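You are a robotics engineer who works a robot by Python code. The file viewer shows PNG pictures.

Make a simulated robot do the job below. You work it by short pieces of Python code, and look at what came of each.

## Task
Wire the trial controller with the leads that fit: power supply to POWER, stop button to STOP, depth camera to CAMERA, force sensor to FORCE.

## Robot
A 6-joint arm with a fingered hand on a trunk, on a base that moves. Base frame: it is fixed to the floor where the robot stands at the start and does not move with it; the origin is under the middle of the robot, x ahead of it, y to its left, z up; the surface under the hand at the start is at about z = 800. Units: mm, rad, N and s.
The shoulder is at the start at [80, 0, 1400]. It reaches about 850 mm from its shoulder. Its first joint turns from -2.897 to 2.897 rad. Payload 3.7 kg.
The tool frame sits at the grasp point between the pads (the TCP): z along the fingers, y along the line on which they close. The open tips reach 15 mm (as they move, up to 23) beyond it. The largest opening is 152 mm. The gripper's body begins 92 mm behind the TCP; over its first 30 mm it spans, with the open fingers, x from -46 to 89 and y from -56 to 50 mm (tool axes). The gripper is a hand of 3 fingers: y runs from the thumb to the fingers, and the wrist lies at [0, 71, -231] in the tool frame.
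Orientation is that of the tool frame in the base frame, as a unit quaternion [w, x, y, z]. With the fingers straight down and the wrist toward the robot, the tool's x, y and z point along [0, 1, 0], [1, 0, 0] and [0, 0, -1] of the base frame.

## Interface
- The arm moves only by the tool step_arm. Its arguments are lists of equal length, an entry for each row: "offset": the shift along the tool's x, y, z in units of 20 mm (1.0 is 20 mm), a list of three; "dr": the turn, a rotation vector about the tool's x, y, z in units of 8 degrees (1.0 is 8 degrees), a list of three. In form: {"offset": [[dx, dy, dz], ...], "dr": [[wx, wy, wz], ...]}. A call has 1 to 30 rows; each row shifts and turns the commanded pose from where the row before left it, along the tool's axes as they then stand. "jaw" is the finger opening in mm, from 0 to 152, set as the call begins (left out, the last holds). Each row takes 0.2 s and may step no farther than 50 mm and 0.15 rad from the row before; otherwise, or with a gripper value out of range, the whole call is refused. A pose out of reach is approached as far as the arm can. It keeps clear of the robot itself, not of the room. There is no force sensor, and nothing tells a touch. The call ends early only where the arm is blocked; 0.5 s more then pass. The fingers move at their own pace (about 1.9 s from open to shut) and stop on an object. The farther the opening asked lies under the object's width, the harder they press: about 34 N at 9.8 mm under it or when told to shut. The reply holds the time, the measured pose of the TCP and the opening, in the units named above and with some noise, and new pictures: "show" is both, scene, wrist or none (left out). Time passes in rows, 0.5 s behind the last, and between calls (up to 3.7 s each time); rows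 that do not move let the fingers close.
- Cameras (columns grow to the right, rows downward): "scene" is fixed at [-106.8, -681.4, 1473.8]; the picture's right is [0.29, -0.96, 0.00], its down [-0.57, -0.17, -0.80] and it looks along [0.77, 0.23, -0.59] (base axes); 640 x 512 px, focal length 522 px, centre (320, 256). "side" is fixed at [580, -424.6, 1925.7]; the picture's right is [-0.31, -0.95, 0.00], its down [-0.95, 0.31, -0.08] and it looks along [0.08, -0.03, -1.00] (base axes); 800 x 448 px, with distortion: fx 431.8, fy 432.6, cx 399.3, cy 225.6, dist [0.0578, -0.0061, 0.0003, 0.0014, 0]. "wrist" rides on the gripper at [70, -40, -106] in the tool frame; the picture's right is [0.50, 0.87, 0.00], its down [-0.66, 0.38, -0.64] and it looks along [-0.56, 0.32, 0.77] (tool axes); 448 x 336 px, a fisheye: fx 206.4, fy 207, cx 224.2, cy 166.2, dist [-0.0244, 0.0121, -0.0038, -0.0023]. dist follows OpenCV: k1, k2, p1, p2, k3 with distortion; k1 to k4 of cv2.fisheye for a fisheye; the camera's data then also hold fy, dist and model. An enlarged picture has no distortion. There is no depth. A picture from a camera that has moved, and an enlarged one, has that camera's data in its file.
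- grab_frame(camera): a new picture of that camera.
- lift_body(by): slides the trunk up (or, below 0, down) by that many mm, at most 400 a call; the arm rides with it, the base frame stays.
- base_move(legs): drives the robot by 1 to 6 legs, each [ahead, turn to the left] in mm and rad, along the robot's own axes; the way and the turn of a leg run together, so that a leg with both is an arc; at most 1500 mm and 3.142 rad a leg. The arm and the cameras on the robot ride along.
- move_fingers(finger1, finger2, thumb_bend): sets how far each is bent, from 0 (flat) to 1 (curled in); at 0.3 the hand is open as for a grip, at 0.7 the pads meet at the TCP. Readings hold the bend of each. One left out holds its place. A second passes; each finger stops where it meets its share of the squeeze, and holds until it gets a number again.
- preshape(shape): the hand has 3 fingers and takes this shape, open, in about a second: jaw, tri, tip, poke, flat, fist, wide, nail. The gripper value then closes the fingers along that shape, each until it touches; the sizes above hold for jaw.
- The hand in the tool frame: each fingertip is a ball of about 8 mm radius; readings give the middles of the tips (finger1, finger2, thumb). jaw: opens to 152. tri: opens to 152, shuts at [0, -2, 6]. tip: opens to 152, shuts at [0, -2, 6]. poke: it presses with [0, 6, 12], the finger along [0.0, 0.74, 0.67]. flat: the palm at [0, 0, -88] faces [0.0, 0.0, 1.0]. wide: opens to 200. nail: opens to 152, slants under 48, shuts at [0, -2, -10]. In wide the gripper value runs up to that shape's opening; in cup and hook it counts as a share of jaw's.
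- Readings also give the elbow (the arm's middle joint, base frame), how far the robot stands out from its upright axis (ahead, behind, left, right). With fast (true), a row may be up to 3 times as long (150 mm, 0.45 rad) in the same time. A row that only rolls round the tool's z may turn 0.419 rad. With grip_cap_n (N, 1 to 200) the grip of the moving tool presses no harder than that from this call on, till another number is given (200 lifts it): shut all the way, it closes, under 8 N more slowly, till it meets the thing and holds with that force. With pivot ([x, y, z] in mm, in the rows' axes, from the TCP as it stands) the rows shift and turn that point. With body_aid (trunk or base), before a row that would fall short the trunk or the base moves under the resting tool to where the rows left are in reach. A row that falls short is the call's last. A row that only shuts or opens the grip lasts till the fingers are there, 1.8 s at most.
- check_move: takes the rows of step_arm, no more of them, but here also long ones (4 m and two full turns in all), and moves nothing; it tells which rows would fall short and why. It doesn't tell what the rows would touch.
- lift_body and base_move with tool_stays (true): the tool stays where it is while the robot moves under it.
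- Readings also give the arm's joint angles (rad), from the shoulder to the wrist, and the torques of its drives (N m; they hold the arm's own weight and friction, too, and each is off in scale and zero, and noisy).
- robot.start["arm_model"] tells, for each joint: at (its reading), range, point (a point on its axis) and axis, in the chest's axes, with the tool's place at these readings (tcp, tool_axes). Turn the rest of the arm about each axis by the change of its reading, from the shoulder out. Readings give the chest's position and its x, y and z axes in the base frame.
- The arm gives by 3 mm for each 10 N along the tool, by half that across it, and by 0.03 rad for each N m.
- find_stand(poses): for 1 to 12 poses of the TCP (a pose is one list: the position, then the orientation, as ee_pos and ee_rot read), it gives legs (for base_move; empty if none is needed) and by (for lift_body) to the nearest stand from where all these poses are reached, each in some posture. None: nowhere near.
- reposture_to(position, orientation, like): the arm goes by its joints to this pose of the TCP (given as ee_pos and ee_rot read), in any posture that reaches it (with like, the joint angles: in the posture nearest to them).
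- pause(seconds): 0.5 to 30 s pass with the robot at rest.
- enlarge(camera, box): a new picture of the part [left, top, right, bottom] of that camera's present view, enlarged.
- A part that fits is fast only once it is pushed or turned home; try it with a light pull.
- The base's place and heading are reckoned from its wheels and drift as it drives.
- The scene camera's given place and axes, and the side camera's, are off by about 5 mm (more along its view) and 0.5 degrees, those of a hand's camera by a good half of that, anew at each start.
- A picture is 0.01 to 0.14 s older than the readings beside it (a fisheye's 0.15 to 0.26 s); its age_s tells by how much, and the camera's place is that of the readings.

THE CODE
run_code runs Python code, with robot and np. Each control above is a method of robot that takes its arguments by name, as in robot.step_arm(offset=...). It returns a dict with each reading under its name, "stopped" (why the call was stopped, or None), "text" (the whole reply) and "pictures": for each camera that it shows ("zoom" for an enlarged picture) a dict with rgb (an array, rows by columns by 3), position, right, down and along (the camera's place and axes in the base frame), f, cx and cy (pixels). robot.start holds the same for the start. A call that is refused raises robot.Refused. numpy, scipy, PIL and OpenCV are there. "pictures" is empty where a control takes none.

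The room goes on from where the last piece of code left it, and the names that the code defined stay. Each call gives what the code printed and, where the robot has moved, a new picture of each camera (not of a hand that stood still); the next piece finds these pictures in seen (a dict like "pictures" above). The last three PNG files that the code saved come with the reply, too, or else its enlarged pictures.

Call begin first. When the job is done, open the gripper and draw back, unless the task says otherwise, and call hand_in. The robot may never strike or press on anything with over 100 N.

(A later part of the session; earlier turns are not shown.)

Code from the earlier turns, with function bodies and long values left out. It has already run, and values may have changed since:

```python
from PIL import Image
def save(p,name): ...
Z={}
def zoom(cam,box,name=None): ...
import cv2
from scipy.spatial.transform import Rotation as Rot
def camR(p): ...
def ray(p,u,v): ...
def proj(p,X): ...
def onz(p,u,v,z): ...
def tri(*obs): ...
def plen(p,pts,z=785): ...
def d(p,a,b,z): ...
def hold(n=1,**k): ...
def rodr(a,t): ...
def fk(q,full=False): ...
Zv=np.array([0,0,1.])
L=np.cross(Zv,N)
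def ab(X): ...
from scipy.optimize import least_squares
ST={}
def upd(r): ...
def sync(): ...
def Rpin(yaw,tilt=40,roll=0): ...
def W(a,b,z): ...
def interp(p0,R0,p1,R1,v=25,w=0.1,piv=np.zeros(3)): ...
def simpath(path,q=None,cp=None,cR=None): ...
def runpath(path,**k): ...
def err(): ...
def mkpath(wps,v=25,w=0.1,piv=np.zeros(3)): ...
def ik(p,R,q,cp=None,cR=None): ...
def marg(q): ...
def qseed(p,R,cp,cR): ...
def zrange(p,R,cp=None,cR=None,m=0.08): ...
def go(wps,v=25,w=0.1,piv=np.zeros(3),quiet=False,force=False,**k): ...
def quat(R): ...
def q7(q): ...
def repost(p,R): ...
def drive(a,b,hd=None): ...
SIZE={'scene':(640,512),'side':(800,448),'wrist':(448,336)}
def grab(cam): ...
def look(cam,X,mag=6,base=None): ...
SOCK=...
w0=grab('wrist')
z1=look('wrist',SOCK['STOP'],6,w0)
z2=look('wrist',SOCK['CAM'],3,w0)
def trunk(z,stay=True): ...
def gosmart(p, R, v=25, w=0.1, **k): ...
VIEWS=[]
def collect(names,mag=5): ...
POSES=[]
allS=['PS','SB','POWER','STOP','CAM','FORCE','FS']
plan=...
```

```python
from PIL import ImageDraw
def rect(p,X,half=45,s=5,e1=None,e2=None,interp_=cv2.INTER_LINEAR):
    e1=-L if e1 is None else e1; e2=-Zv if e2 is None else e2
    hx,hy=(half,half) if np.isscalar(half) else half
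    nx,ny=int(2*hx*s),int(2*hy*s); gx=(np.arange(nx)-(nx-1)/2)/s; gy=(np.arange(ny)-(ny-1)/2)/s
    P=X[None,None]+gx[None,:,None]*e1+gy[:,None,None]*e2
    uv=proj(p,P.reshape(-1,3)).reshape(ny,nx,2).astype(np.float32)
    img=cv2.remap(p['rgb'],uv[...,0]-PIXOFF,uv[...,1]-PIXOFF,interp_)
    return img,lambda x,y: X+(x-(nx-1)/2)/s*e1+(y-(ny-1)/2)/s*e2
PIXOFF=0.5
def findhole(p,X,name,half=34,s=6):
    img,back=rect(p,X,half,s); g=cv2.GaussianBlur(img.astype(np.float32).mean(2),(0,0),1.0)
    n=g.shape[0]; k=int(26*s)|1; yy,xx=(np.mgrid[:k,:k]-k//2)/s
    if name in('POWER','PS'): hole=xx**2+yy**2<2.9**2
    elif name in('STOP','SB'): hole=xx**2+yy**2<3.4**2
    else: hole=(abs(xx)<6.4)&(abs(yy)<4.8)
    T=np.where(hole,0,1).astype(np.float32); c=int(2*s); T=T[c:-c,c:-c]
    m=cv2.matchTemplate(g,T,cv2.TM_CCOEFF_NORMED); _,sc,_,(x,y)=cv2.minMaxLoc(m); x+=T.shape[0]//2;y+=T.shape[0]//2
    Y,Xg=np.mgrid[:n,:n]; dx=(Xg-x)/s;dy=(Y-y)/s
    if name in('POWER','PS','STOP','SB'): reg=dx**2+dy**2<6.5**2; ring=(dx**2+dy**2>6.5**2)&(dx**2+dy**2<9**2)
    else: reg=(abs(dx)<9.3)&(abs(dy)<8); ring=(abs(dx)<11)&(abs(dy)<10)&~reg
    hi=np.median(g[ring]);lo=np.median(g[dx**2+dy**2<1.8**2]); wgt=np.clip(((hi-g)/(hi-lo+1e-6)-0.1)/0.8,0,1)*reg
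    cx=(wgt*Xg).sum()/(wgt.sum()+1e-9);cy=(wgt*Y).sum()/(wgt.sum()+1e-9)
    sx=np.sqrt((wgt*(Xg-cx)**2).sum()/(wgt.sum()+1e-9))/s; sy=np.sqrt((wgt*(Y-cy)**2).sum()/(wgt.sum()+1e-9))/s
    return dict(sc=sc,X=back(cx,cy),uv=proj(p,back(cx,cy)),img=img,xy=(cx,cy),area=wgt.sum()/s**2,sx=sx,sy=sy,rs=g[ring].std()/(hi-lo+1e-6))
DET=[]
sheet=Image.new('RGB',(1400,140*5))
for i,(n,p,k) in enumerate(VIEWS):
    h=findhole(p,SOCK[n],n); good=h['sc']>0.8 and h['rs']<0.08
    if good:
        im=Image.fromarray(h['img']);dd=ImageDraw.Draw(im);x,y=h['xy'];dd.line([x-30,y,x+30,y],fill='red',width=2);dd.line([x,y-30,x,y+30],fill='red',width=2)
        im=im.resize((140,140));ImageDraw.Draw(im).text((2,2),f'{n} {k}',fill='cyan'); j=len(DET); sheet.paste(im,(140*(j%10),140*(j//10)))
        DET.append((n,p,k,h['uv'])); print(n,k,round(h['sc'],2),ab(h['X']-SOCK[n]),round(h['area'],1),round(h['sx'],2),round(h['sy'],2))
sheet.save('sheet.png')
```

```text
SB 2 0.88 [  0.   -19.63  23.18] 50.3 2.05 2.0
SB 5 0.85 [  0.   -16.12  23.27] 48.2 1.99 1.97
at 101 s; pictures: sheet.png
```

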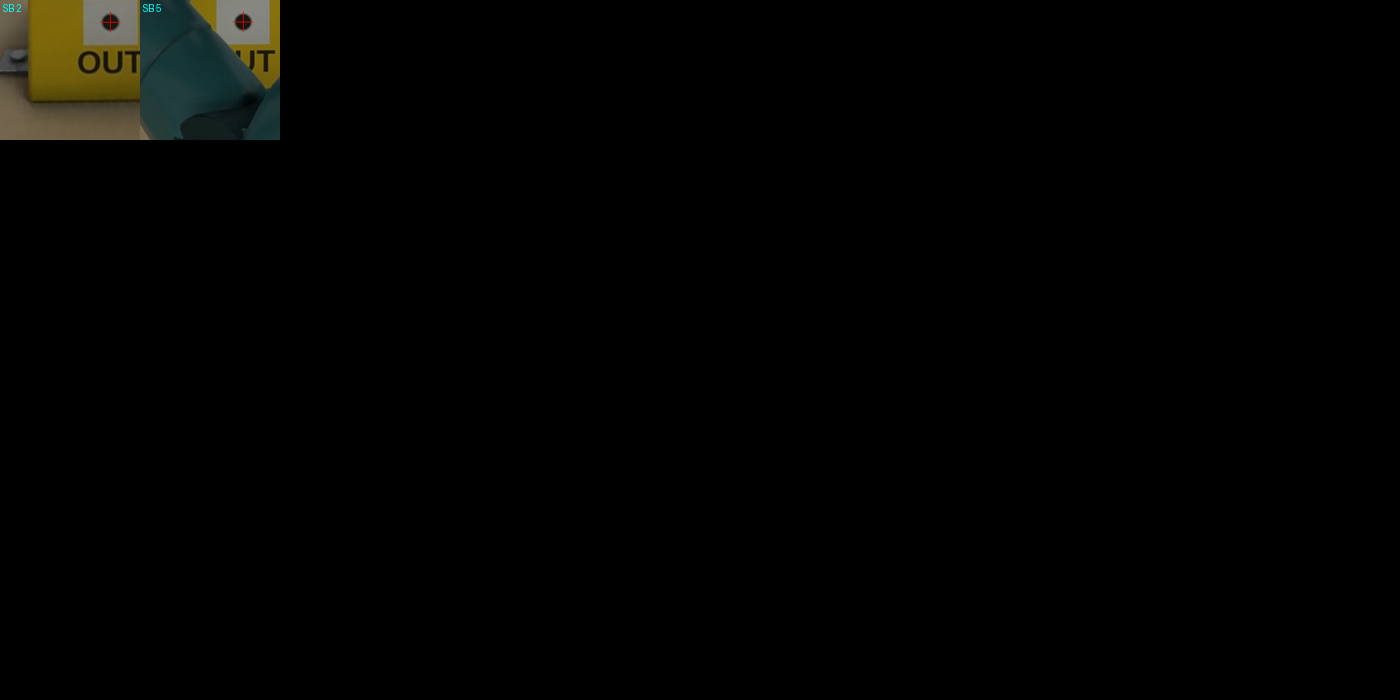

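```python
SOCK0={k:v.copy() for k,v in SOCK.items()}
for k in SOCK: SOCK[k]=SOCK0[k]+W(0,-15,22)
def detect(views,half=34,show=True):
    D=[];sheet=Image.new('RGB',(1400,140*4))
    for i,(n,p,k) in enumerate(views):
        h=findhole(p,SOCK[n],n,half); good=h['sc']>0.78 and h['rs']<0.08
        if good:
            im=Image.fromarray(h['img']);dd=ImageDraw.Draw(im);x,y=h['xy'];dd.line([x-30,y,x+30,y],fill='red',width=2);dd.line([x,y-30,x,y+30],fill='red',width=2)
            im=im.resize((140,140));ImageDraw.Draw(im).text((2,2),f'{n} {k}',fill='cyan'); j=len(D); sheet.paste(im,(140*(j%10),140*(j//10)))
            D.append((n,p,k,h['uv']))
            if show: print(n,k,round(h['sc'],2),ab(h['X']-SOCK[n]),round(h['area'],1),round(h['sx'],2),round(h['sy'],2))
    if show: sheet.save('sheet.png')
    return D
DET=detect(VIEWS)
for n in SOCK:
    o=[(p,*uv) for m,p,k,uv in DET if m==n]
    if len(o)>1: X,e=tri(*o); print(n,ab(X),e)
```

```text
POWER 0 0.84 [-0.    0.01  1.85] 37.9 1.78 1.74
CAM 0 0.94 [0.   5.07 2.29] 124.8 3.84 2.75
STOP 1 0.88 [-0.    2.39  3.21] 48.6 2.01 1.98
FS 1 0.95 [-0.   10.84  4.23] 127.1 3.85 2.81
SB 2 0.89 [-0.   -4.63  1.18] 50.3 2.05 2.0
POWER 2 0.86 [ 0.   -2.24  1.71] 39.0 1.8 1.78
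FS 2 0.93 [-0.    9.92  2.5 ] 126.3 3.82 2.82
PS 3 0.88 [-0.   -9.7   5.27] 38.0 1.79 1.74
SB 3 0.91 [ 0.   -2.82  4.36] 47.9 1.99 1.96
POWER 4 0.86 [-0.   -1.86  2.55] 38.4 1.79 1.78
STOP 4 0.88 [0.   1.73 2.76] 48.2 2.01 2.0
CAM 4 0.94 [0.   3.79 2.68] 118.7 3.78 2.76
FORCE 4 0.93 [0.   6.62 2.65] 127.8 3.86 2.83
SB 5 0.88 [-0.   -1.12  1.27] 48.3 1.99 1.97
PS 6 0.88 [-0.   -8.89  6.54] 37.9 1.79 1.74
SB 6 0.9 [-0.   -2.55  6.15] 47.7 2.0 1.95
CAM 6 0.92 [-0.   12.83  6.14] 119.4 3.76 2.7
FORCE 6 0.92 [ 0.   17.53  6.07] 122.2 3.8 2.74
PS 7 0.87 [  0.   -10.54   4.22] 36.3 1.81 1.77
SB 7 0.91 [-0.   -3.76  3.52] 47.5 1.99 1.95
POWER 7 0.81 [-0.    2.65  3.3 ] 37.0 1.76 1.72
FS 7 0.94 [ 0.   18.45  3.34] 124.9 3.84 2.76
POWER 8 0.85 [0.   0.2  2.47] 37.6 1.79 1.73
CAM 8 0.95 [0.   5.22 2.65] 125.1 3.85 2.75
FORCE 8 0.95 [-0.    8.25  2.85] 124.1 3.83 2.74
STOP 9 0.87 [0.   2.55 3.5 ] 48.9 2.02 1.98
FORCE 9 0.95 [0.   8.02 3.36] 123.5 3.81 2.73
POWER [973.61 -87.4  839.3 ] [0.88 0.93 0.68 1.84 0.71]
STOP [ 974.92 -157.17  840.07] [0.06 0.39 0.33]
CAM [ 976.4  -225.05  840.49] [1.71 1.84 4.71 1.43]
FORCE [ 976.49 -293.64  841.26] [1.96 4.88 1.57 1.58]
FS [ 969.02 -443.81  844.12] [1.53 1.14 0.45]
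PS [975.61 256.76 838.93] [0.3  1.43 1.21]
SB [975.56  77.95 838.48] [2.68 0.96 2.55 2.81 0.4 ]
at 101 s; pictures: sheet.png
```

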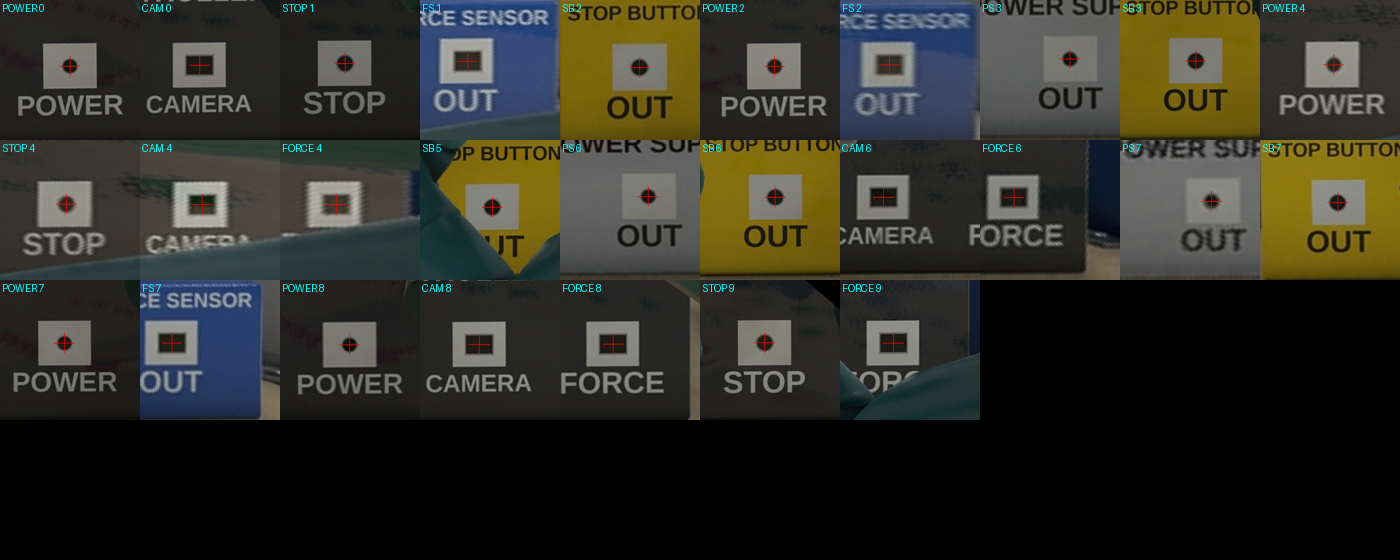

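```python
def adj(p,x):
    # x: rotvec (3, camera axes) and shift (3, camera axes)
    R=camR(p); q=dict(p); Rn=Rot.from_rotvec(x[:3]).as_matrix().T@R
    q['position']=np.array(p['position'])+R.T@x[3:]; q['right'],q['down'],q['along']=Rn; return q
# fixed camera detections
FD=[]
for n,zn in [('POWER','c1'),('STOP','c1'),('CAM','c2'),('FORCE','c2'),('FS','fs1'),('DC','dc1'),('PS','ps0'),('SB','ps0')]:
    h=findhole(Z[zn],SOCK0[n],n,20); FD.append((n,'scene',Z[zn],h['uv'])); print(n,round(h['sc'],2),h['uv'])
for n,zn in [('POWER','c_t'),('STOP','c_t'),('CAM','c_t'),('FORCE','c_t'),('FS','d_t'),('DC','d_t'),('PS','ps_t'),('SB','ps_t')]:
    h=findhole(Z[zn],SOCK0[n],n,26); FD.append((n,'side',Z[zn],h['uv'])); print(n,round(h['sc'],2),h['uv'])
names=list(SOCK)
def pres(p,X,uv):
    o,d=ray(p,*uv); e=np.cross(d,X-o); return e
def unpack(x):
    return x[:6],x[6:12],x[12:18],{n:x[18+3*i:21+3*i] for i,n in enumerate(names)}
def resid(x):
    xw,xs,xt,P=unpack(x); r=[]
    for n,p,k,uv in DET: r+=list(pres(adj(p,xw),P[n],uv)/0.3)
    for n,c,p,uv in FD: r+=list(pres(adj(p,xs if c=='scene' else xt),P[n],uv)/0.25)
    r+=list(xw[:3]/0.006)+list(xw[3:]/3)
    for xx in(xs,xt): r+=list(xx[:3]/0.009)+list(xx[3:]/np.array([5,5,15]))
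    return np.array(r)
x0=np.r_[np.zeros(18),np.concatenate([SOCK[n] for n in names])]
sol=least_squares(resid,x0,loss='soft_l1',x_scale=np.r_[[.01]*3,[1]*3,[.01]*3,[1]*3,[.01]*3,[1]*3,[1]*24])
xw,xs,xt,P=unpack(sol.x)
for xx in (xw,xs,xt): print(np.degrees(xx[:3]),xx[3:])
for n in names: print(n,ab(P[n]))
for n,p,k,uv in DET:
    o,dv=ray(adj(p,xw),*uv); e=(o-P[n])-dv*((o-P[n])@dv); print(n,k,ab(e))
print([round(np.linalg.norm(pres(adj(p,xs if c=='scene' else xt),P[n],uv)),2) for n,c,p,uv in FD])
```

```text
POWER 0.85 [152.02 205.7 ]
STOP 0.87 [421.07 302.35]
CAM 0.95 [171.31 222.88]
FORCE 0.95 [470.67 330.39]
FS 0.95 [318.85 257.12]
DC 0.96 [308.15 257.48]
PS 0.85 [131.57 234.69]
SB 0.88 [392.   328.22]
POWER 0.74 [169.82 244.11]
STOP 0.79 [326.23 242.3 ]
CAM 0.85 [482.49 240.5 ]
FORCE 0.83 [638.57 238.71]
FS 0.84 [178.52 263.61]
DC 0.93 [510.6  259.71]
PS 0.83 [211.85 343.57]
SB 0.85 [565.3  339.47]
[-0.04  0.07  0.21] [ 1.94 -2.68 -6.51]
[ 0.84  0.15 -0.4 ] [ 5.22 -2.05 11.98]
[ 0.15 -0.03  0.01] [ 2.11 -0.91  9.44]
POWER [971.92 -81.87 840.38]
STOP [ 971.95 -151.49  841.48]
CAM [ 972.26 -220.75  841.2 ]
FORCE [ 972.37 -290.16  841.47]
FS [ 972.9  -453.48  841.88]
DC [ 973.29 -631.22  842.16]
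PS [970.85 261.7  840.75]
SB [971.63  82.48 840.37]
POWER 0 [-0.04 -0.15 -0.14]
CAM 0 [0.02 0.02 0.02]
STOP 1 [0.4  0.4  0.46]
FS 1 [ 0.26 -0.19  1.7 ]
SB 2 [-0.29  0.47 -0.74]
POWER 2 [0.08 0.03 0.15]
FS 2 [0.95 0.34 0.23]
PS 3 [0.21 0.1  0.64]
SB 3 [0.43 0.53 0.71]
POWER 4 [-0.25 -0.14 -0.06]
STOP 4 [-0.13  0.04 -0.6 ]
CAM 4 [-0.3  -0.12 -0.07]
FORCE 4 [-0.21 -0.06 -0.12]
SB 5 [-0.78 -0.1  -1.31]
PS 6 [-0.19  0.32  0.34]
SB 6 [ 0.33 -0.47  0.85]
CAM 6 [1.19 1.16 0.56]
FORCE 6 [1.88 1.57 0.25]
PS 7 [ 0.16 -0.16 -0.29]
SB 7 [ 0.13 -0.17 -0.08]
POWER 7 [ 0.01 -0.16 -0.08]
FS 7 [-0.37 -0.   -1.  ]
POWER 8 [-0.36 -0.06 -0.78]
CAM 8 [-0.4   0.05 -0.87]
FORCE 8 [-0.18  0.41 -0.82]
STOP 9 [-0.11 -0.7   0.16]
FORCE 9 [-0.34 -0.56  0.59]
[np.float64(0.56), np.float64(0.18), np.float64(0.07), np.float64(0.06), np.float64(0.12), np.float64(0.0), np.float64(0.27), np.float64(0.19), np.float64(0.19), np.float64(0.1), np.float64(0.09), np.float64(0.06), np.float64(0.11), np.float64(0.0), np.float64(0.02), np.float64(0.13)]
at 101 s; pictures: none, as the robot has not moved
```

```python
for n in names: SOCK[n]=P[n].copy()
OLD=(VIEWS,DET,POSES); VIEWS=[];POSES=[]
def settle(t=0.8): return upd(robot.pause(seconds=t))
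plan=[(W(880,-150,870),Rpin(15,45)),(W(900,-110,875),Rpin(5,35)),(W(820,-180,900),Rpin(0,40)),(W(830,-150,910),Rpin(-25,30,0)),(W(850,-100,900),Rpin(40,25,15)),(W(860,-30,890),Rpin(25,50,-20)),
      (W(890,60,880),Rpin(0,38)),(W(840,30,900),Rpin(45,45,-10)),(W(830,150,920),Rpin(30,20,15)),(W(890,240,880),Rpin(0,40)),(W(830,220,900),Rpin(-20,35,-10)),(W(800,100,950),Rpin(0,25,0))]
for p,R in plan:
    try:
        gosmart(p,R,quiet=True); a0=ST['p'].copy(); settle(1.0); print(ab(ST['p']-a0),*err()); collect(allS,4)
    except RuntimeError as e: print('skip',ab(p),e)
DET=detect(VIEWS,show=False); print(len(DET))
sol=least_squares(resid,sol.x,loss='soft_l1',x_scale=np.r_[[.01]*3,[1]*3,[.01]*3,[1]*3,[.01]*3,[1]*3,[1]*24])
xw,xs,xt,P=unpack(sol.x)
for xx in (xw,xs,xt): print(np.degrees(xx[:3]),xx[3:])
for n in names: print(n,ab(P[n]))
for n,p,k,uv in DET:
    o,dv=ray(adj(p,xw),*uv); e=(o-P[n])-dv*((o-P[n])@dv); print(n,k,ab(e))
print(np.array([round(np.linalg.norm(pres(adj(p,xs if c=='scene' else xt),P[n],uv)),2) for n,c,p,uv in FD]))
save(np.zeros((8,8,3),np.uint8),'x.png')
```

```text
[ 0.47 -0.48  1.8 ] [ 0.28 -1.81 -0.2 ] [-0.04 -0.2  -0.3 ]
[-0.06  0.19 -0.1 ] [-0.53 -1.51  0.3 ] [-0.15  0.09 -0.18]
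[-0.1  -0.03  0.2 ] [-0.28  0.85  0.4 ] [-0.09  0.24 -0.05]
[-0.25  0.13  0.5 ] [-2.6   0.47 -1.  ] [-0.11 -0.06  0.12]
skip [ 850. -100.  900.] no trunk height
[ 0.06 -0.51 -0.3 ] [-1.52 -2.09  0.3 ] [-0.21 -0.04 -0.07]
[-0.06 -0.13  0.3 ] [-1.98 -0.85 -0.4 ] [-0.33 -0.06 -0.12]
[ 0.35  0.22 -0.1 ] [-0.65 -0.28 -2.3 ] [-0.08  0.25 -0.34]
trunk 1439.0 None err [-1.44 -2.42 -1.3 ] [-0.02  0.08 -0.25]
[-0.81 -1.41  0.6 ] [-1.89 -0.77 -2.2 ] [ 0.07  0.1  -0.13]
[-0.26 -0.5   0.2 ] [-0.9  -1.07 -2.4 ] [ 0.25 -0.15 -0.12]
[ 0.16 -0.16 -0.3 ] [-3.2 -1.3 -1.6] [ 0.11  0.   -0.1 ]
skip [800. 100. 950.] no trunk height
24
[ 0.28 -0.22  0.29] [ 4.78  1.35 -7.33]
[ 0.84  0.32 -0.33] [ 2.72 -2.48 -4.48]
[ 0.14  0.21 -0.07] [-0.12 -0.55 -3.47]
POWER [972.76 -82.8  843.21]
STOP [ 973.46 -152.69  842.65]
CAM [ 973.66 -222.96  842.74]
FORCE [ 974.16 -293.04  842.51]
FS [ 974.88 -458.46  842.56]
DC [ 976.01 -638.89  842.04]
PS [970.75 262.84 843.89]
SB [971.99  82.79 843.36]
STOP 0 [ 0.37 -0.27  1.19]
STOP 1 [-0.01  0.58 -0.63]
POWER 2 [ 0.02 -0.16  0.01]
CAM 2 [ 0.01 -0.02  0.04]
FORCE 2 [ 0.   -0.14  0.23]
FS 2 [ 0.06  0.05 -0.03]
POWER 3 [-0.07 -0.06 -0.08]
STOP 3 [ 0.05  0.15 -0.05]
FORCE 3 [ 0.49  0.68 -0.52]
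SB 4 [-0.    0.11  0.14]
POWER 4 [ 0.   -0.02  0.05]
STOP 4 [-0.21 -0.5   0.39]
CAM 4 [-0.22 -0.3   0.15]
FORCE 4 [-0.33 -0.35  0.32]
FS 4 [-0.05 -0.05  0.16]
STOP 5 [ 0.06  0.16 -0.35]
PS 6 [0.04 0.   0.11]
SB 6 [-0.02  0.03 -0.03]
STOP 6 [-0.05  0.   -0.15]
CAM 6 [ 0.08  0.21 -0.31]
FORCE 6 [-0.01  0.11 -0.38]
PS 8 [ 0.04 -0.04  0.1 ]
PS 9 [-0.15 -0.03 -0.27]
SB 9 [0.11 0.08 0.02]
[0.06 0.12 0.03 0.05 0.12 0.01 0.03 0.06 0.16 0.13 0.04 0.06 0.06 0.01 0.08 0.14]
at 129 s; pictures: scene, wrist, side, x.png
```

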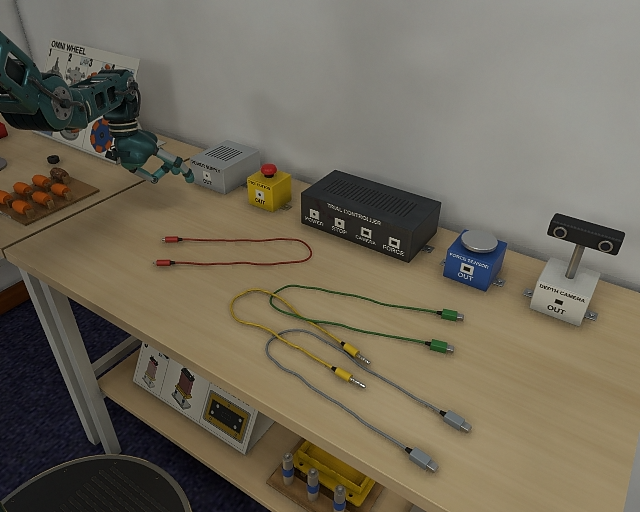

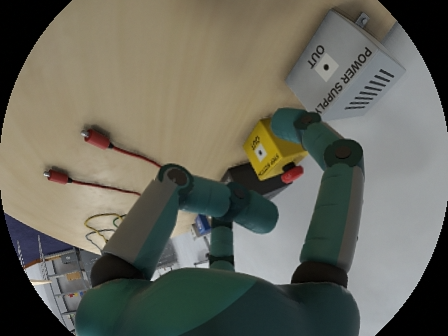

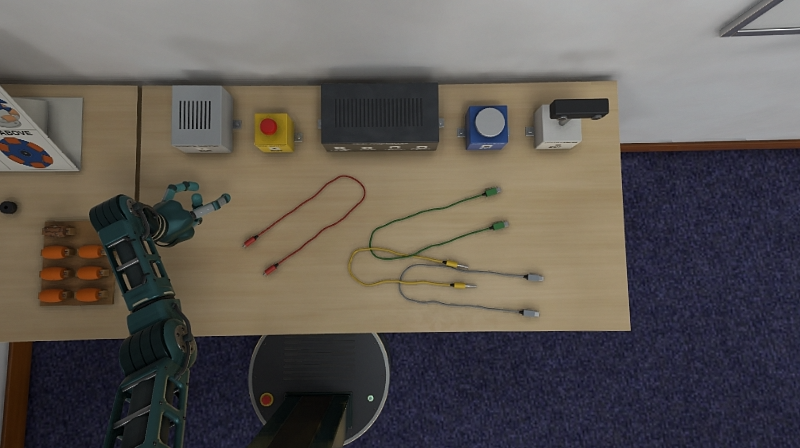

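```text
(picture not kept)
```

```python
for n in names: SOCK[n]=P[n].copy()
CAL={'wrist':xw.copy(),'scene':xs.copy(),'side':xt.copy()}
def cal(p,cam):
    q=adj(p,CAL[cam]); q['cam']=cam; q['raw']=p; return q
def shot(cam,X,mag=6):
    base=cal(grab(cam),cam); return cal(look(cam,X,mag,base),cam)
def grid(img,s,step=5,col=(255,255,0)):
    im=Image.fromarray(img);dd=ImageDraw.Draw(im);w,h=im.size
    for k in range(-40,41):
        x=(w-1)/2+k*step*s;y=(h-1)/2+k*step*s;ln=14 if k==0 else (8 if k%2==0 else 4)
        dd.line([x,0,x,ln],fill=col);dd.line([x,h-ln,x,h],fill=col);dd.line([0,y,ln,y],fill=col);dd.line([w-ln,y,w,y],fill=col)
    return im
def hcat(ims,name):
    ims=[Image.fromarray(i) if isinstance(i,np.ndarray) else i for i in ims]
    Wd=Image.new('RGB',(sum(i.size[0] for i in ims),max(i.size[1] for i in ims)));x=0
    for i in ims: Wd.paste(i,(x,0));x+=i.size[0]
    Wd.save(name)
sd=cal(grab('side'),'side')
R1=onz(sd,250,242,810);R2=onz(sd,270,269,810);print(ab(R1),ab(R2))
for nm,X in [('r1',R1),('r2',R2)]:
    Z[nm+'t']=shot('side',X,12);Z[nm+'s']=shot('scene',X,12)
    hcat([Z[nm+'t']['rgb'],Z[nm+'s']['rgb']],nm+'.png')
Z['r1w']=shot('wrist',R1,4);Z['r2w']=shot('wrist',R2,4);hcat([Z['r1w']['rgb'],Z['r2w']['rgb']],'rw.png')
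```

```text
[736.88 151.13 810.  ] [667.3  98.8 810. ]
at 129 s; pictures: r1.png, r2.png, rw.png
```

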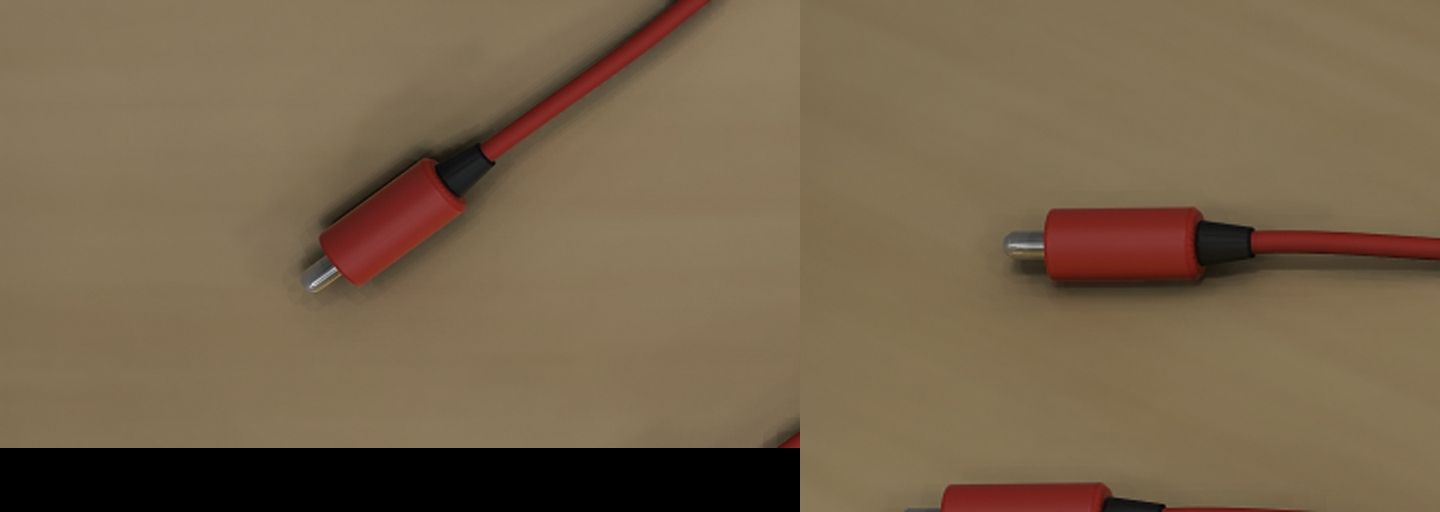

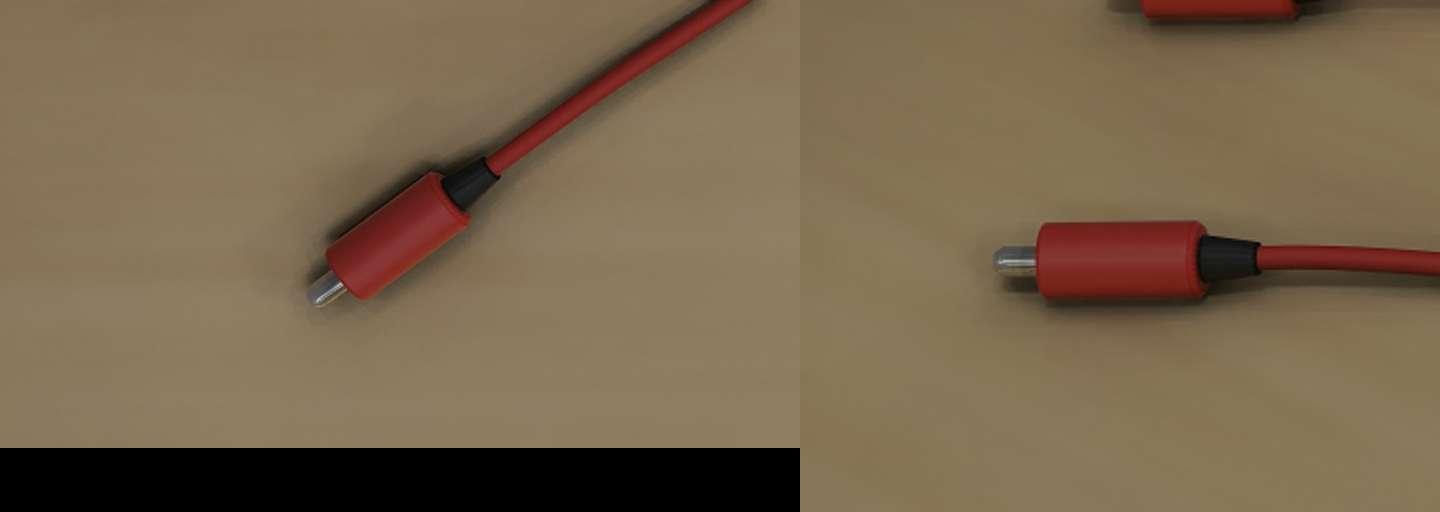

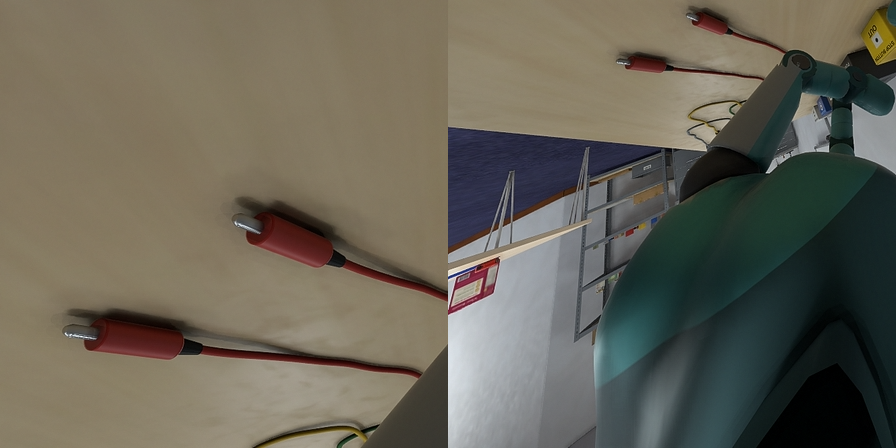

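```python
for nm,t,s_,w_ in [('r1',[(306,286),(489,153)],[(203,245),(453,242)],[(233,219),(343,262)]),('r2',[(309,301),(493,166)],[(193,260),(459,258)],[(63,331),(200,349)])]:
    pts=[]
    for i in range(2):
        a1,e1=tri((Z[nm+'t'],*t[i]),(Z[nm+'s'],*s_[i])); a2,e2=tri((Z[nm+'t'],*t[i]),(Z[nm+'s'],*s_[i]),(Z['r1w'],*w_[i])); a3,e3=tri((Z[nm+'t'],*t[i]),(Z['r1w'],*w_[i]))
        print(nm,ab(a1),e1,ab(a2),e2,ab(a3),e3); pts.append(a2)
    dv=ab(pts[0]-pts[1]); print(np.linalg.norm(dv),np.degrees(np.arctan2(dv[1],dv[0])))
p=Z['r2s']; dist=(R2-p['position'])@p['along']; print('mm/px scene',dist/p['f'],'body dia',76*dist/p['f'],'pin',29*dist/p['f'],'len',165*dist/p['f'])
p=Z['r2t']; dist=(R2-p['position'])@p['along']; print('mm/px side',dist/p['f'])
```

```text
r1 [724.67 169.24 810.92] [0.42 0.42] [725.11 169.72 810.2 ] [0.52 0.61 0.4 ] [725.19 169.33 809.66] [0.18 0.18]
r1 [752.79 130.85 810.94] [0.36 0.36] [753.63 131.49 809.96] [0.78 0.7  0.89] [753.8  131.01 809.45] [0.68 0.68]
47.694126943677816 126.732114562867
r2 [652.13 116.17 810.97] [0.22 0.22] [652.67 116.65 810.01] [0.53 0.6  0.66] [652.64 116.28 809.5 ] [0.42 0.42]
r2 [680.34  77.75 810.58] [0.37 0.37] [681.07  78.29 809.48] [0.69 0.79 0.86] [681.14  77.76 808.93] [0.57 0.57]
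47.73431653176044 126.51622415392688
mm/px scene 0.18081914887386927 body dia 13.742255314414065 pin 5.243755317342209 len 29.835159564188427
mm/px side 0.21308668127464803
at 129 s; pictures: none, as the robot has not moved
```

```python
def rowsmove(dp,dR=None,v=10,n0=1,**k):
    # shift the commanded pose by dp (base axes) and turn it by dR about the TCP
    R1=ST['Rc'] if dR is None else dR@ST['Rc']
    return runpath(interp(ST['pc'],ST['Rc'],ST['pc']+dp,R1,v,0.08)+[(ST['pc']+dp,R1)]*n0,**k)
def fine(p,R,tol=0.35,it=4,quiet=False):
    for i in range(it):
        e=p-ST['p']; dR=R@ST['R'].T; an=np.degrees(Rot.from_matrix(dR).magnitude())
        if np.linalg.norm(e)<tol and an<0.25: break
        rowsmove(e,dR if an>0.15 else None,n0=2)
    if not quiet: print('fine',i,ab(ST['p']-p),np.degrees(ab(Rot.from_matrix(ST['R']@R.T).as_rotvec())),'q',ST['q'])
def goto(p,R,v=25,w=0.1,smart=True,quiet=False,**k):
    sync()
    (gosmart if smart else (lambda p,R,v,w,**k: go([(p,R)],v,w,**k)))(p,R,v,w,quiet=True,**k); settle(0.5); fine(p,R,quiet=quiet)
def tcp_for(c,R,ct): return c-R@np.array(ct,float)
CT14=np.array([0,8.7,6.0])
r=upd(robot.move_fingers(finger1=0.655,finger2=0.655)); print(r['fingertips'])
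sync(); gosmart(W(760,200,900),Rpin(50,40))
Rg=Rpin(126.7,40)
print(zrange(tcp_for(W(690,215,811),Rg,CT14),Rg),zrange(tcp_for(W(740,150,811),Rg,CT14),Rg),zrange(tcp_for(W(740,150,880),Rg,CT14),Rg))
goto(tcp_for(W(690,215,850),Rg,CT14),Rg)
goto(tcp_for(W(690,215,822),Rg,CT14),Rg,v=10)
c=ST['p']+ST['R']@CT14
Z['ht']=shot('side',c,8);Z['hs']=shot('scene',c,8)
def mark(p,Xs,rad=None,col=(255,0,255)):
    im=Image.fromarray(p['rgb']);dd=ImageDraw.Draw(im)
    for X in Xs:
        u,v=proj(p,X)-0.5;dd.line([u-4,v,u+4,v],fill=col);dd.line([u,v-4,u,v+4],fill=col)
        if rad: rr=rad*p['f']/((X-p['position'])@p['along']); dd.ellipse([u-rr,v-rr,u+rr,v+rr],outline=col)
    return im
def tips(): return [ST['p']+ST['R']@np.array(t) for t in ST['r']['fingertips']]
Z['hw']=shot('wrist',c,4)
hcat([mark(Z['ht'],tips(),8),mark(Z['hs'],tips(),8)],'a.png');mark(Z['hw'],tips(),8).save('b.png')
```

```text
[[15.3, 9.0, 5.9], [-16.1, 9.6, 7.2], [0.5, 28.5, -40.1]]
at [761.18 198.36 901.  ] err [ 1.18 -1.64  1.  ] [ 0.07  0.12 -0.08] q [-0.16  0.21  1.54  0.   -1.75 -0.71] chest z 1439.0
(np.int64(1280), np.int64(1470)) (np.int64(1250), np.int64(1420)) (np.int64(1320), np.int64(1470))
fine 3 [1.18 1.76 1.3 ] [-0.04 -0.02 -0.2 ] q [-0.16  0.4   1.05 -0.   -1.45 -2.06]
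fine 3 [ 0.5  0.6 -0.5] [-0.15  0.19  0.13] q [-0.16  0.44  0.87 -0.   -1.31 -2.06]
at 144 s; pictures: scene, wrist, side, a.png, b.png
```

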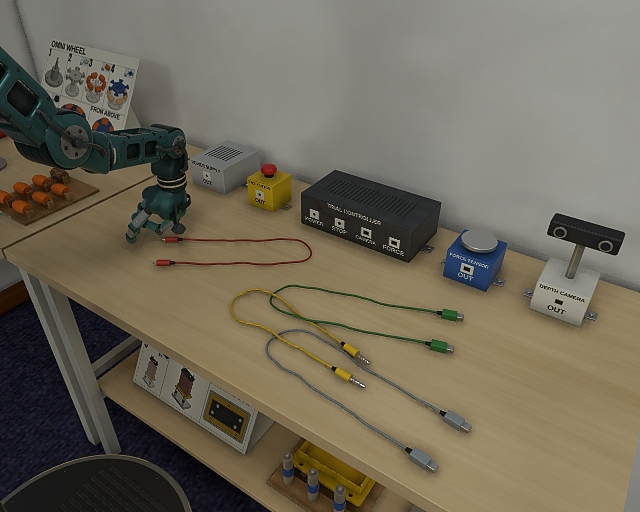

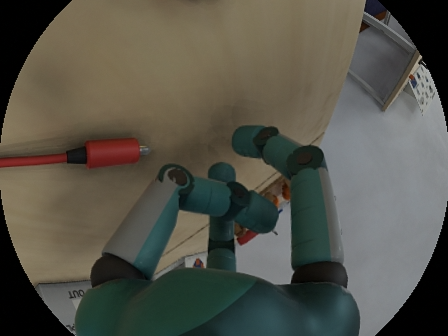

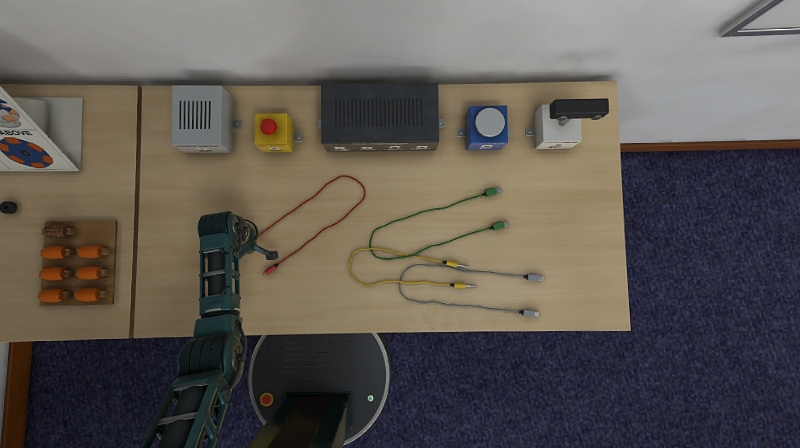

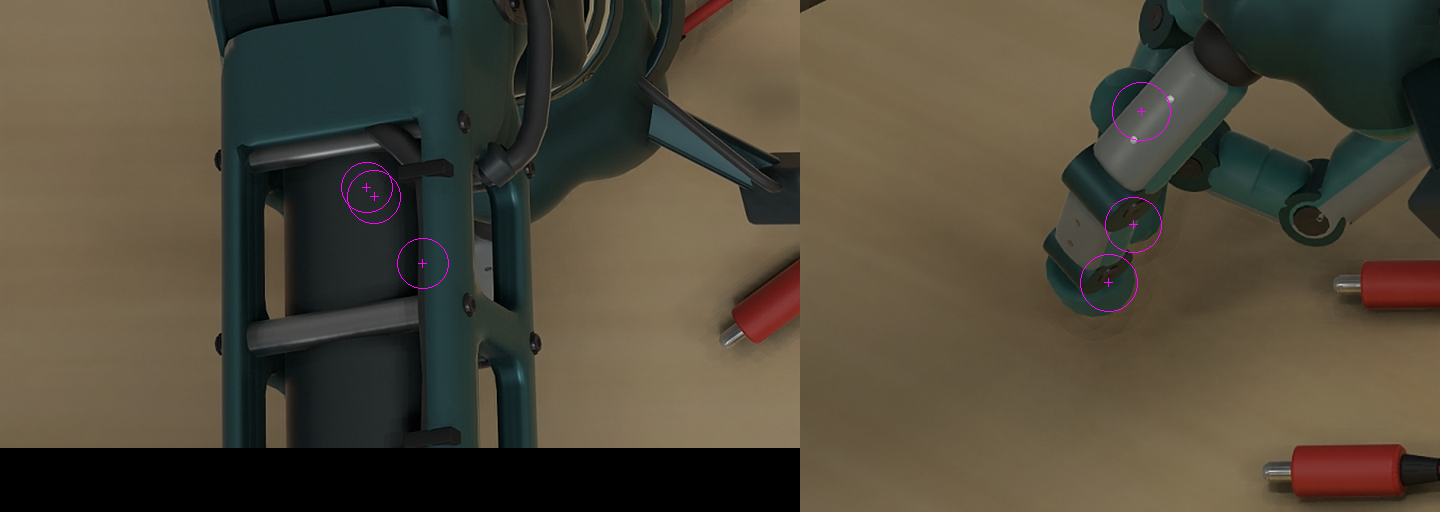

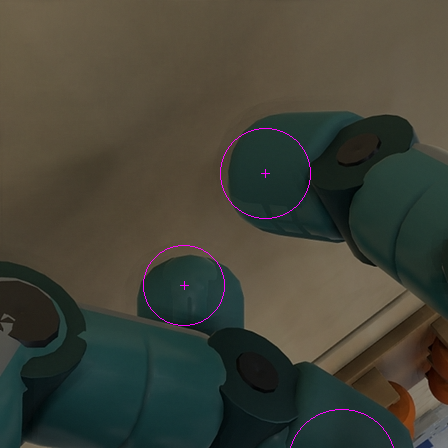

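```python
Z['r1w2']=shot('wrist',W(740,150,810),3.2); save(Z['r1w2'],'a.png')
r=settle(0.5)
for i in range(16):
    r=rowsmove(W(0,0,-1.0),n0=2)
    c=ST['p']+ST['R']@CT14
    lag=(ST['p']-ST['pc'])[2]
    print(i,round(c[2],1),'lag',round(lag,1),r['joint torques'],r['fingertips'][:2])
    if i==0: lag0=lag; t0=r['joint torques'][1]
    if lag-lag0>1.5 or t0-r['joint torques'][1]>5: break
Z['hs']=shot('scene',c,8);Z['hw']=shot('wrist',c,4)
hcat([mark(Z['hs'],tips(),8),mark(Z['hw'],tips(),8)],'b.png')
```

```text
0 821.1 lag -0.5 [0.32, 12.32, -0.62, 4.99, 0.19, 0.04, -0.14] [[14.6, 9.4, 5.7], [-15.7, 9.6, 6.0]]
1 819.2 lag -1.4 [0.31, 12.34, -0.64, 4.33, 0.17, 0.13, -0.14] [[14.6, 9.4, 5.7], [-15.7, 9.6, 6.0]]
2 818.9 lag -0.7 [1.14, 12.19, -0.97, 4.4, 0.06, 0.05, -0.02] [[14.6, 9.4, 5.7], [-15.7, 9.6, 6.0]]
3 817.0 lag -1.6 [0.37, 12.93, -0.95, 4.97, 0.16, -0.06, -0.16] [[14.6, 9.4, 5.7], [-15.7, 9.6, 6.0]]
4 815.6 lag -2.0 [0.48, 12.54, -0.73, 4.88, 0.02, -0.03, -0.12] [[14.6, 9.4, 5.7], [-15.7, 9.6, 6.0]]
5 815.2 lag -1.4 [0.9, 12.79, -0.84, 5.31, 0.2, 0.0, -0.15] [[14.6, 9.4, 5.7], [-15.7, 9.6, 6.0]]
6 813.3 lag -2.3 [0.7, 12.33, -1.15, 4.41, 0.0, 0.03, -0.12] [[14.6, 9.4, 5.7], [-15.7, 9.6, 6.0]]
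7 813.3 lag -1.3 [0.63, 11.88, -0.55, 4.69, 0.12, 0.03, -0.08] [[14.6, 9.4, 5.7], [-15.7, 9.6, 6.0]]
8 812.9 lag -0.7 [0.85, 12.53, -0.97, 4.35, 0.02, 0.03, -0.02] [[14.6, 9.4, 5.7], [-15.7, 9.6, 6.0]]
9 810.7 lag -1.9 [1.16, 12.19, -0.79, 4.82, 0.09, -0.08, -0.15] [[14.6, 9.4, 5.7], [-15.7, 9.6, 6.0]]
10 810.1 lag -1.5 [0.8, 12.74, -1.08, 3.99, -0.17, 0.14, -0.07] [[14.6, 9.4, 5.7], [-14.5, 8.4, 5.3]]
11 809.7 lag -0.9 [0.88, 11.42, -0.9, 4.1, -0.34, 0.34, -0.09] [[14.6, 9.4, 5.7], [-15.9, 9.4, 6.3]]
12 810.5 lag 0.9 [1.29, 9.17, -0.6, 3.7, -0.16, 0.22, -0.08] [[14.6, 9.4, 5.7], [-15.5, 8.8, 6.5]]
13 810.5 lag 1.9 [0.39, 10.07, -1.37, 3.27, -0.18, 0.08, -0.18] [[16.0, 8.8, 6.7], [-15.4, 8.6, 7.8]]
at 156 s; pictures: scene, wrist, side, a.png, b.png
```

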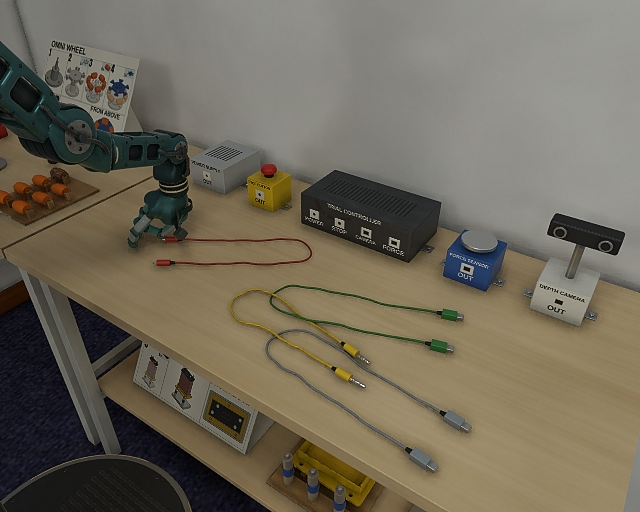

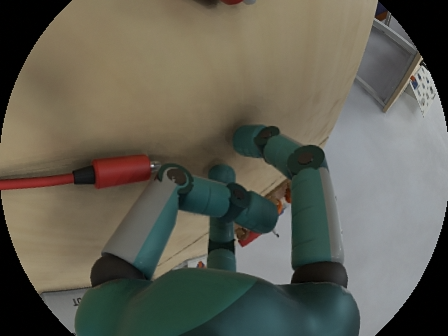

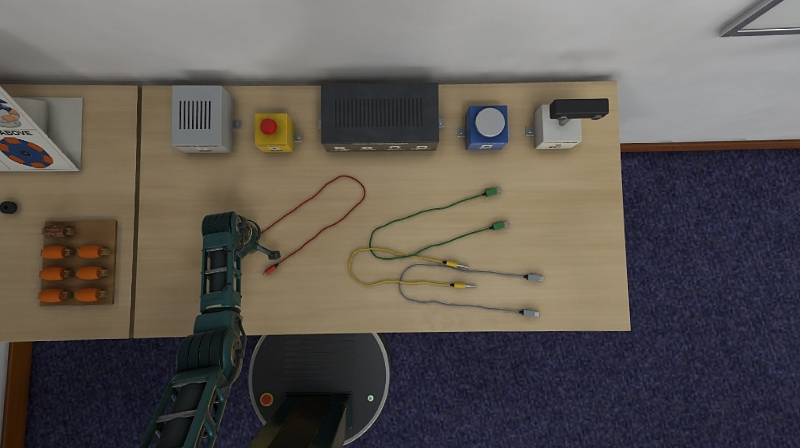

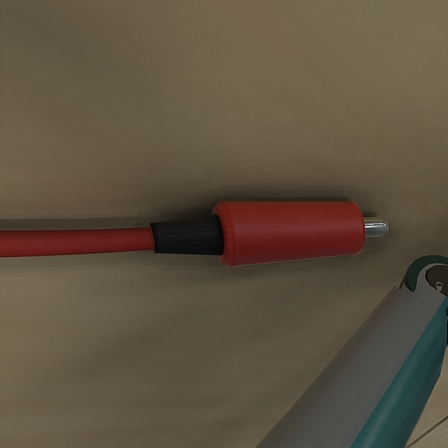

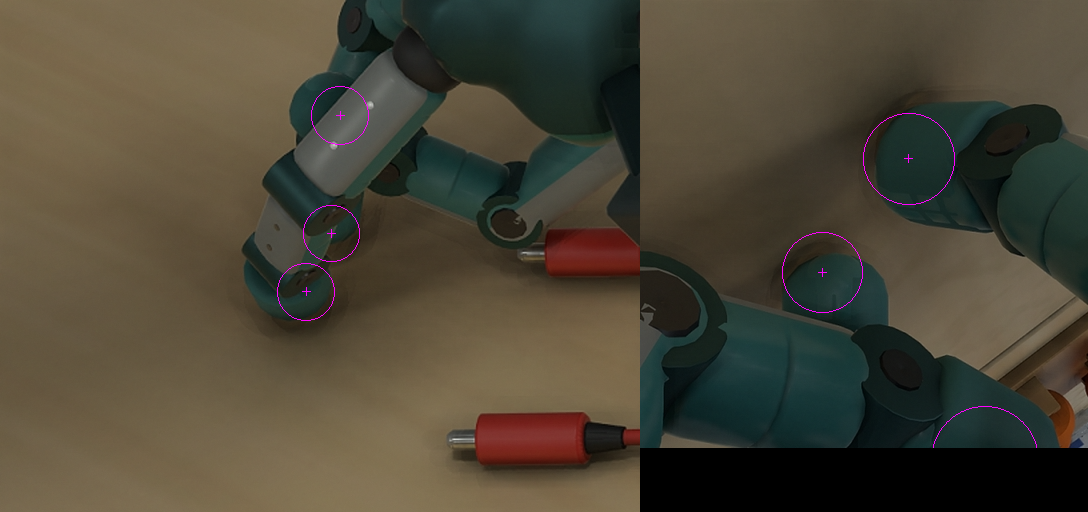

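```python
sync(); r=rowsmove(W(0,0,25),n0=2)
EXTRA=[('r1tip','side','r1t',(312,282)),('r1tip','scene','r1s',(217,245)),('r1tip','wrist','r1w',(240,221)),('r1tip','wrist','r1w2',(381,227)),
('r1tail','side','r1t',(489,153)),('r1tail','scene','r1s',(452,242)),('r1tail','wrist','r1w',(342,261)),('r1tail','wrist','r1w2',(156,238)),
('r2tip','side','r2t',(315,296)),('r2tip','scene','r2s',(207,260)),('r2tip','wrist','r1w',(70,331)),
('r2tail','side','r2t',(493,166)),('r2tail','scene','r2s',(457,258)),('r2tail','wrist','r1w',(199,349))]
OBS=[(n,'wrist',p,uv,0.35) for n,p,k,uv in DET]+[(n,c,p,uv,0.2) for n,c,p,uv in FD]+[(n,c,Z[z]['raw'],uv,0.35) for n,c,z,uv in EXTRA]
def bundle(OBS,P0):
    nn=list(P0)
    def unp(x): return {'wrist':x[:6],'scene':x[6:12],'side':x[12:18]},{n:x[18+3*i:21+3*i] for i,n in enumerate(nn)}
    def res(x):
        C,P=unp(x); r=[]
        for n,c,p,uv,sg in OBS: r+=list(pres(adj(p,C[c]),P[n],uv)/sg)
        r+=list(C['wrist'][:3]/0.005)+list(C['wrist'][3:]/np.array([3,3,6]))
        for c in('scene','side'): r+=list(C[c][:3]/0.009)+list(C[c][3:]/np.array([5,5,15]))
        zs=np.array([P[n][2] for n in names]); r+=list((zs-zs.mean())/0.2)
        zs=np.array([P[n][2] for n in nn if n.startswith('r')]); r+=list((zs-zs.mean())/0.3)
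        return np.array(r)
    x0=np.r_[CAL['wrist'],CAL['scene'],CAL['side'],np.concatenate([P0[n] for n in nn])]
    s=least_squares(res,x0,loss='soft_l1',x_scale=np.r_[[.01]*3,[1]*3,[.01]*3,[1]*3,[.01]*3,[1]*3,[1]*(3*len(nn))])
    C,P=unp(s.x); cov=np.linalg.inv(s.jac.T@s.jac); sd=np.sqrt(np.diag(cov))
    for i,c in enumerate(C): print(c,np.degrees(C[c][:3]),C[c][3:],'sd',np.degrees(sd[6*i:6*i+3]),sd[6*i+3:6*i+6])
    for n in nn: print(n,ab(P[n]))
    print(np.array([np.linalg.norm(pres(adj(p,C[c]),P[n],uv)) for n,c,p,uv,sg in OBS]))
    return C,P
P0=dict(SOCK); P0.update(r1tip=W(726,167,810),r1tail=W(753,131,810),r2tip=W(654,114,810),r2tail=W(681,78,810))
C2,P2=bundle(OBS,P0)
CAL={k:v.copy() for k,v in C2.items()}
c=ST['p']+ST['R']@CT14; r=settle(0.5)
Z['hs']=shot('scene',c,8);Z['hw']=shot('wrist',c,4)
hcat([mark(Z['hs'],tips(),8),mark(Z['hw'],tips(),8)],'b.png'); print(r['fingertips'])
```

```text
wrist [ 0.18 -0.28  0.24] [ 4.8   1.4  -7.61] sd [0.09 0.08 0.04] [0.6  0.84 0.35]
scene [ 0.95  0.48 -0.39] [-0.65 -0.19 -2.21] sd [0.09 0.11 0.06] [2.29 2.01 1.75]
side [0.18 0.24 0.07] [-1.1   0.8  -1.93] sd [0.19 0.1  0.06] [2.   3.72 1.76]
POWER [972.24 -83.01 843.46]
STOP [ 972.6  -152.87  843.32]
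CAM [ 972.66 -223.    843.41]
FORCE [ 972.95 -292.93  843.35]
FS [ 973.36 -457.95  843.45]
DC [ 973.87 -637.9   843.43]
PS [971.24 262.38 843.52]
SB [971.82  82.25 843.49]
r1tip [726.62 167.71 809.92]
r1tail [753.46 131.42 809.73]
r2tip [654.01 115.04 809.81]
r2tail [680.81  78.21 809.72]
[1.03 1.06 0.38 0.12 0.13 0.19 0.17 0.45 1.37 0.25 0.25 0.6  0.41 0.49 0.18 0.51 0.47 0.14 0.16 0.21 0.31 0.22 0.28 0.11 0.07 0.02 0.02 0.02 0.04 0.01 0.04
 0.05 0.14 0.07 0.08 0.02 0.03 0.01 0.06 0.05 0.38 0.29 0.13 0.13 0.45 0.27 0.27 0.2  0.36 0.53 0.11 0.29 0.36 0.12]
[[16.0, 9.1, 5.8], [-15.0, 9.5, 5.4], [0.5, 28.5, -40.1]]
at 157 s; pictures: scene, wrist, side, b.png
```

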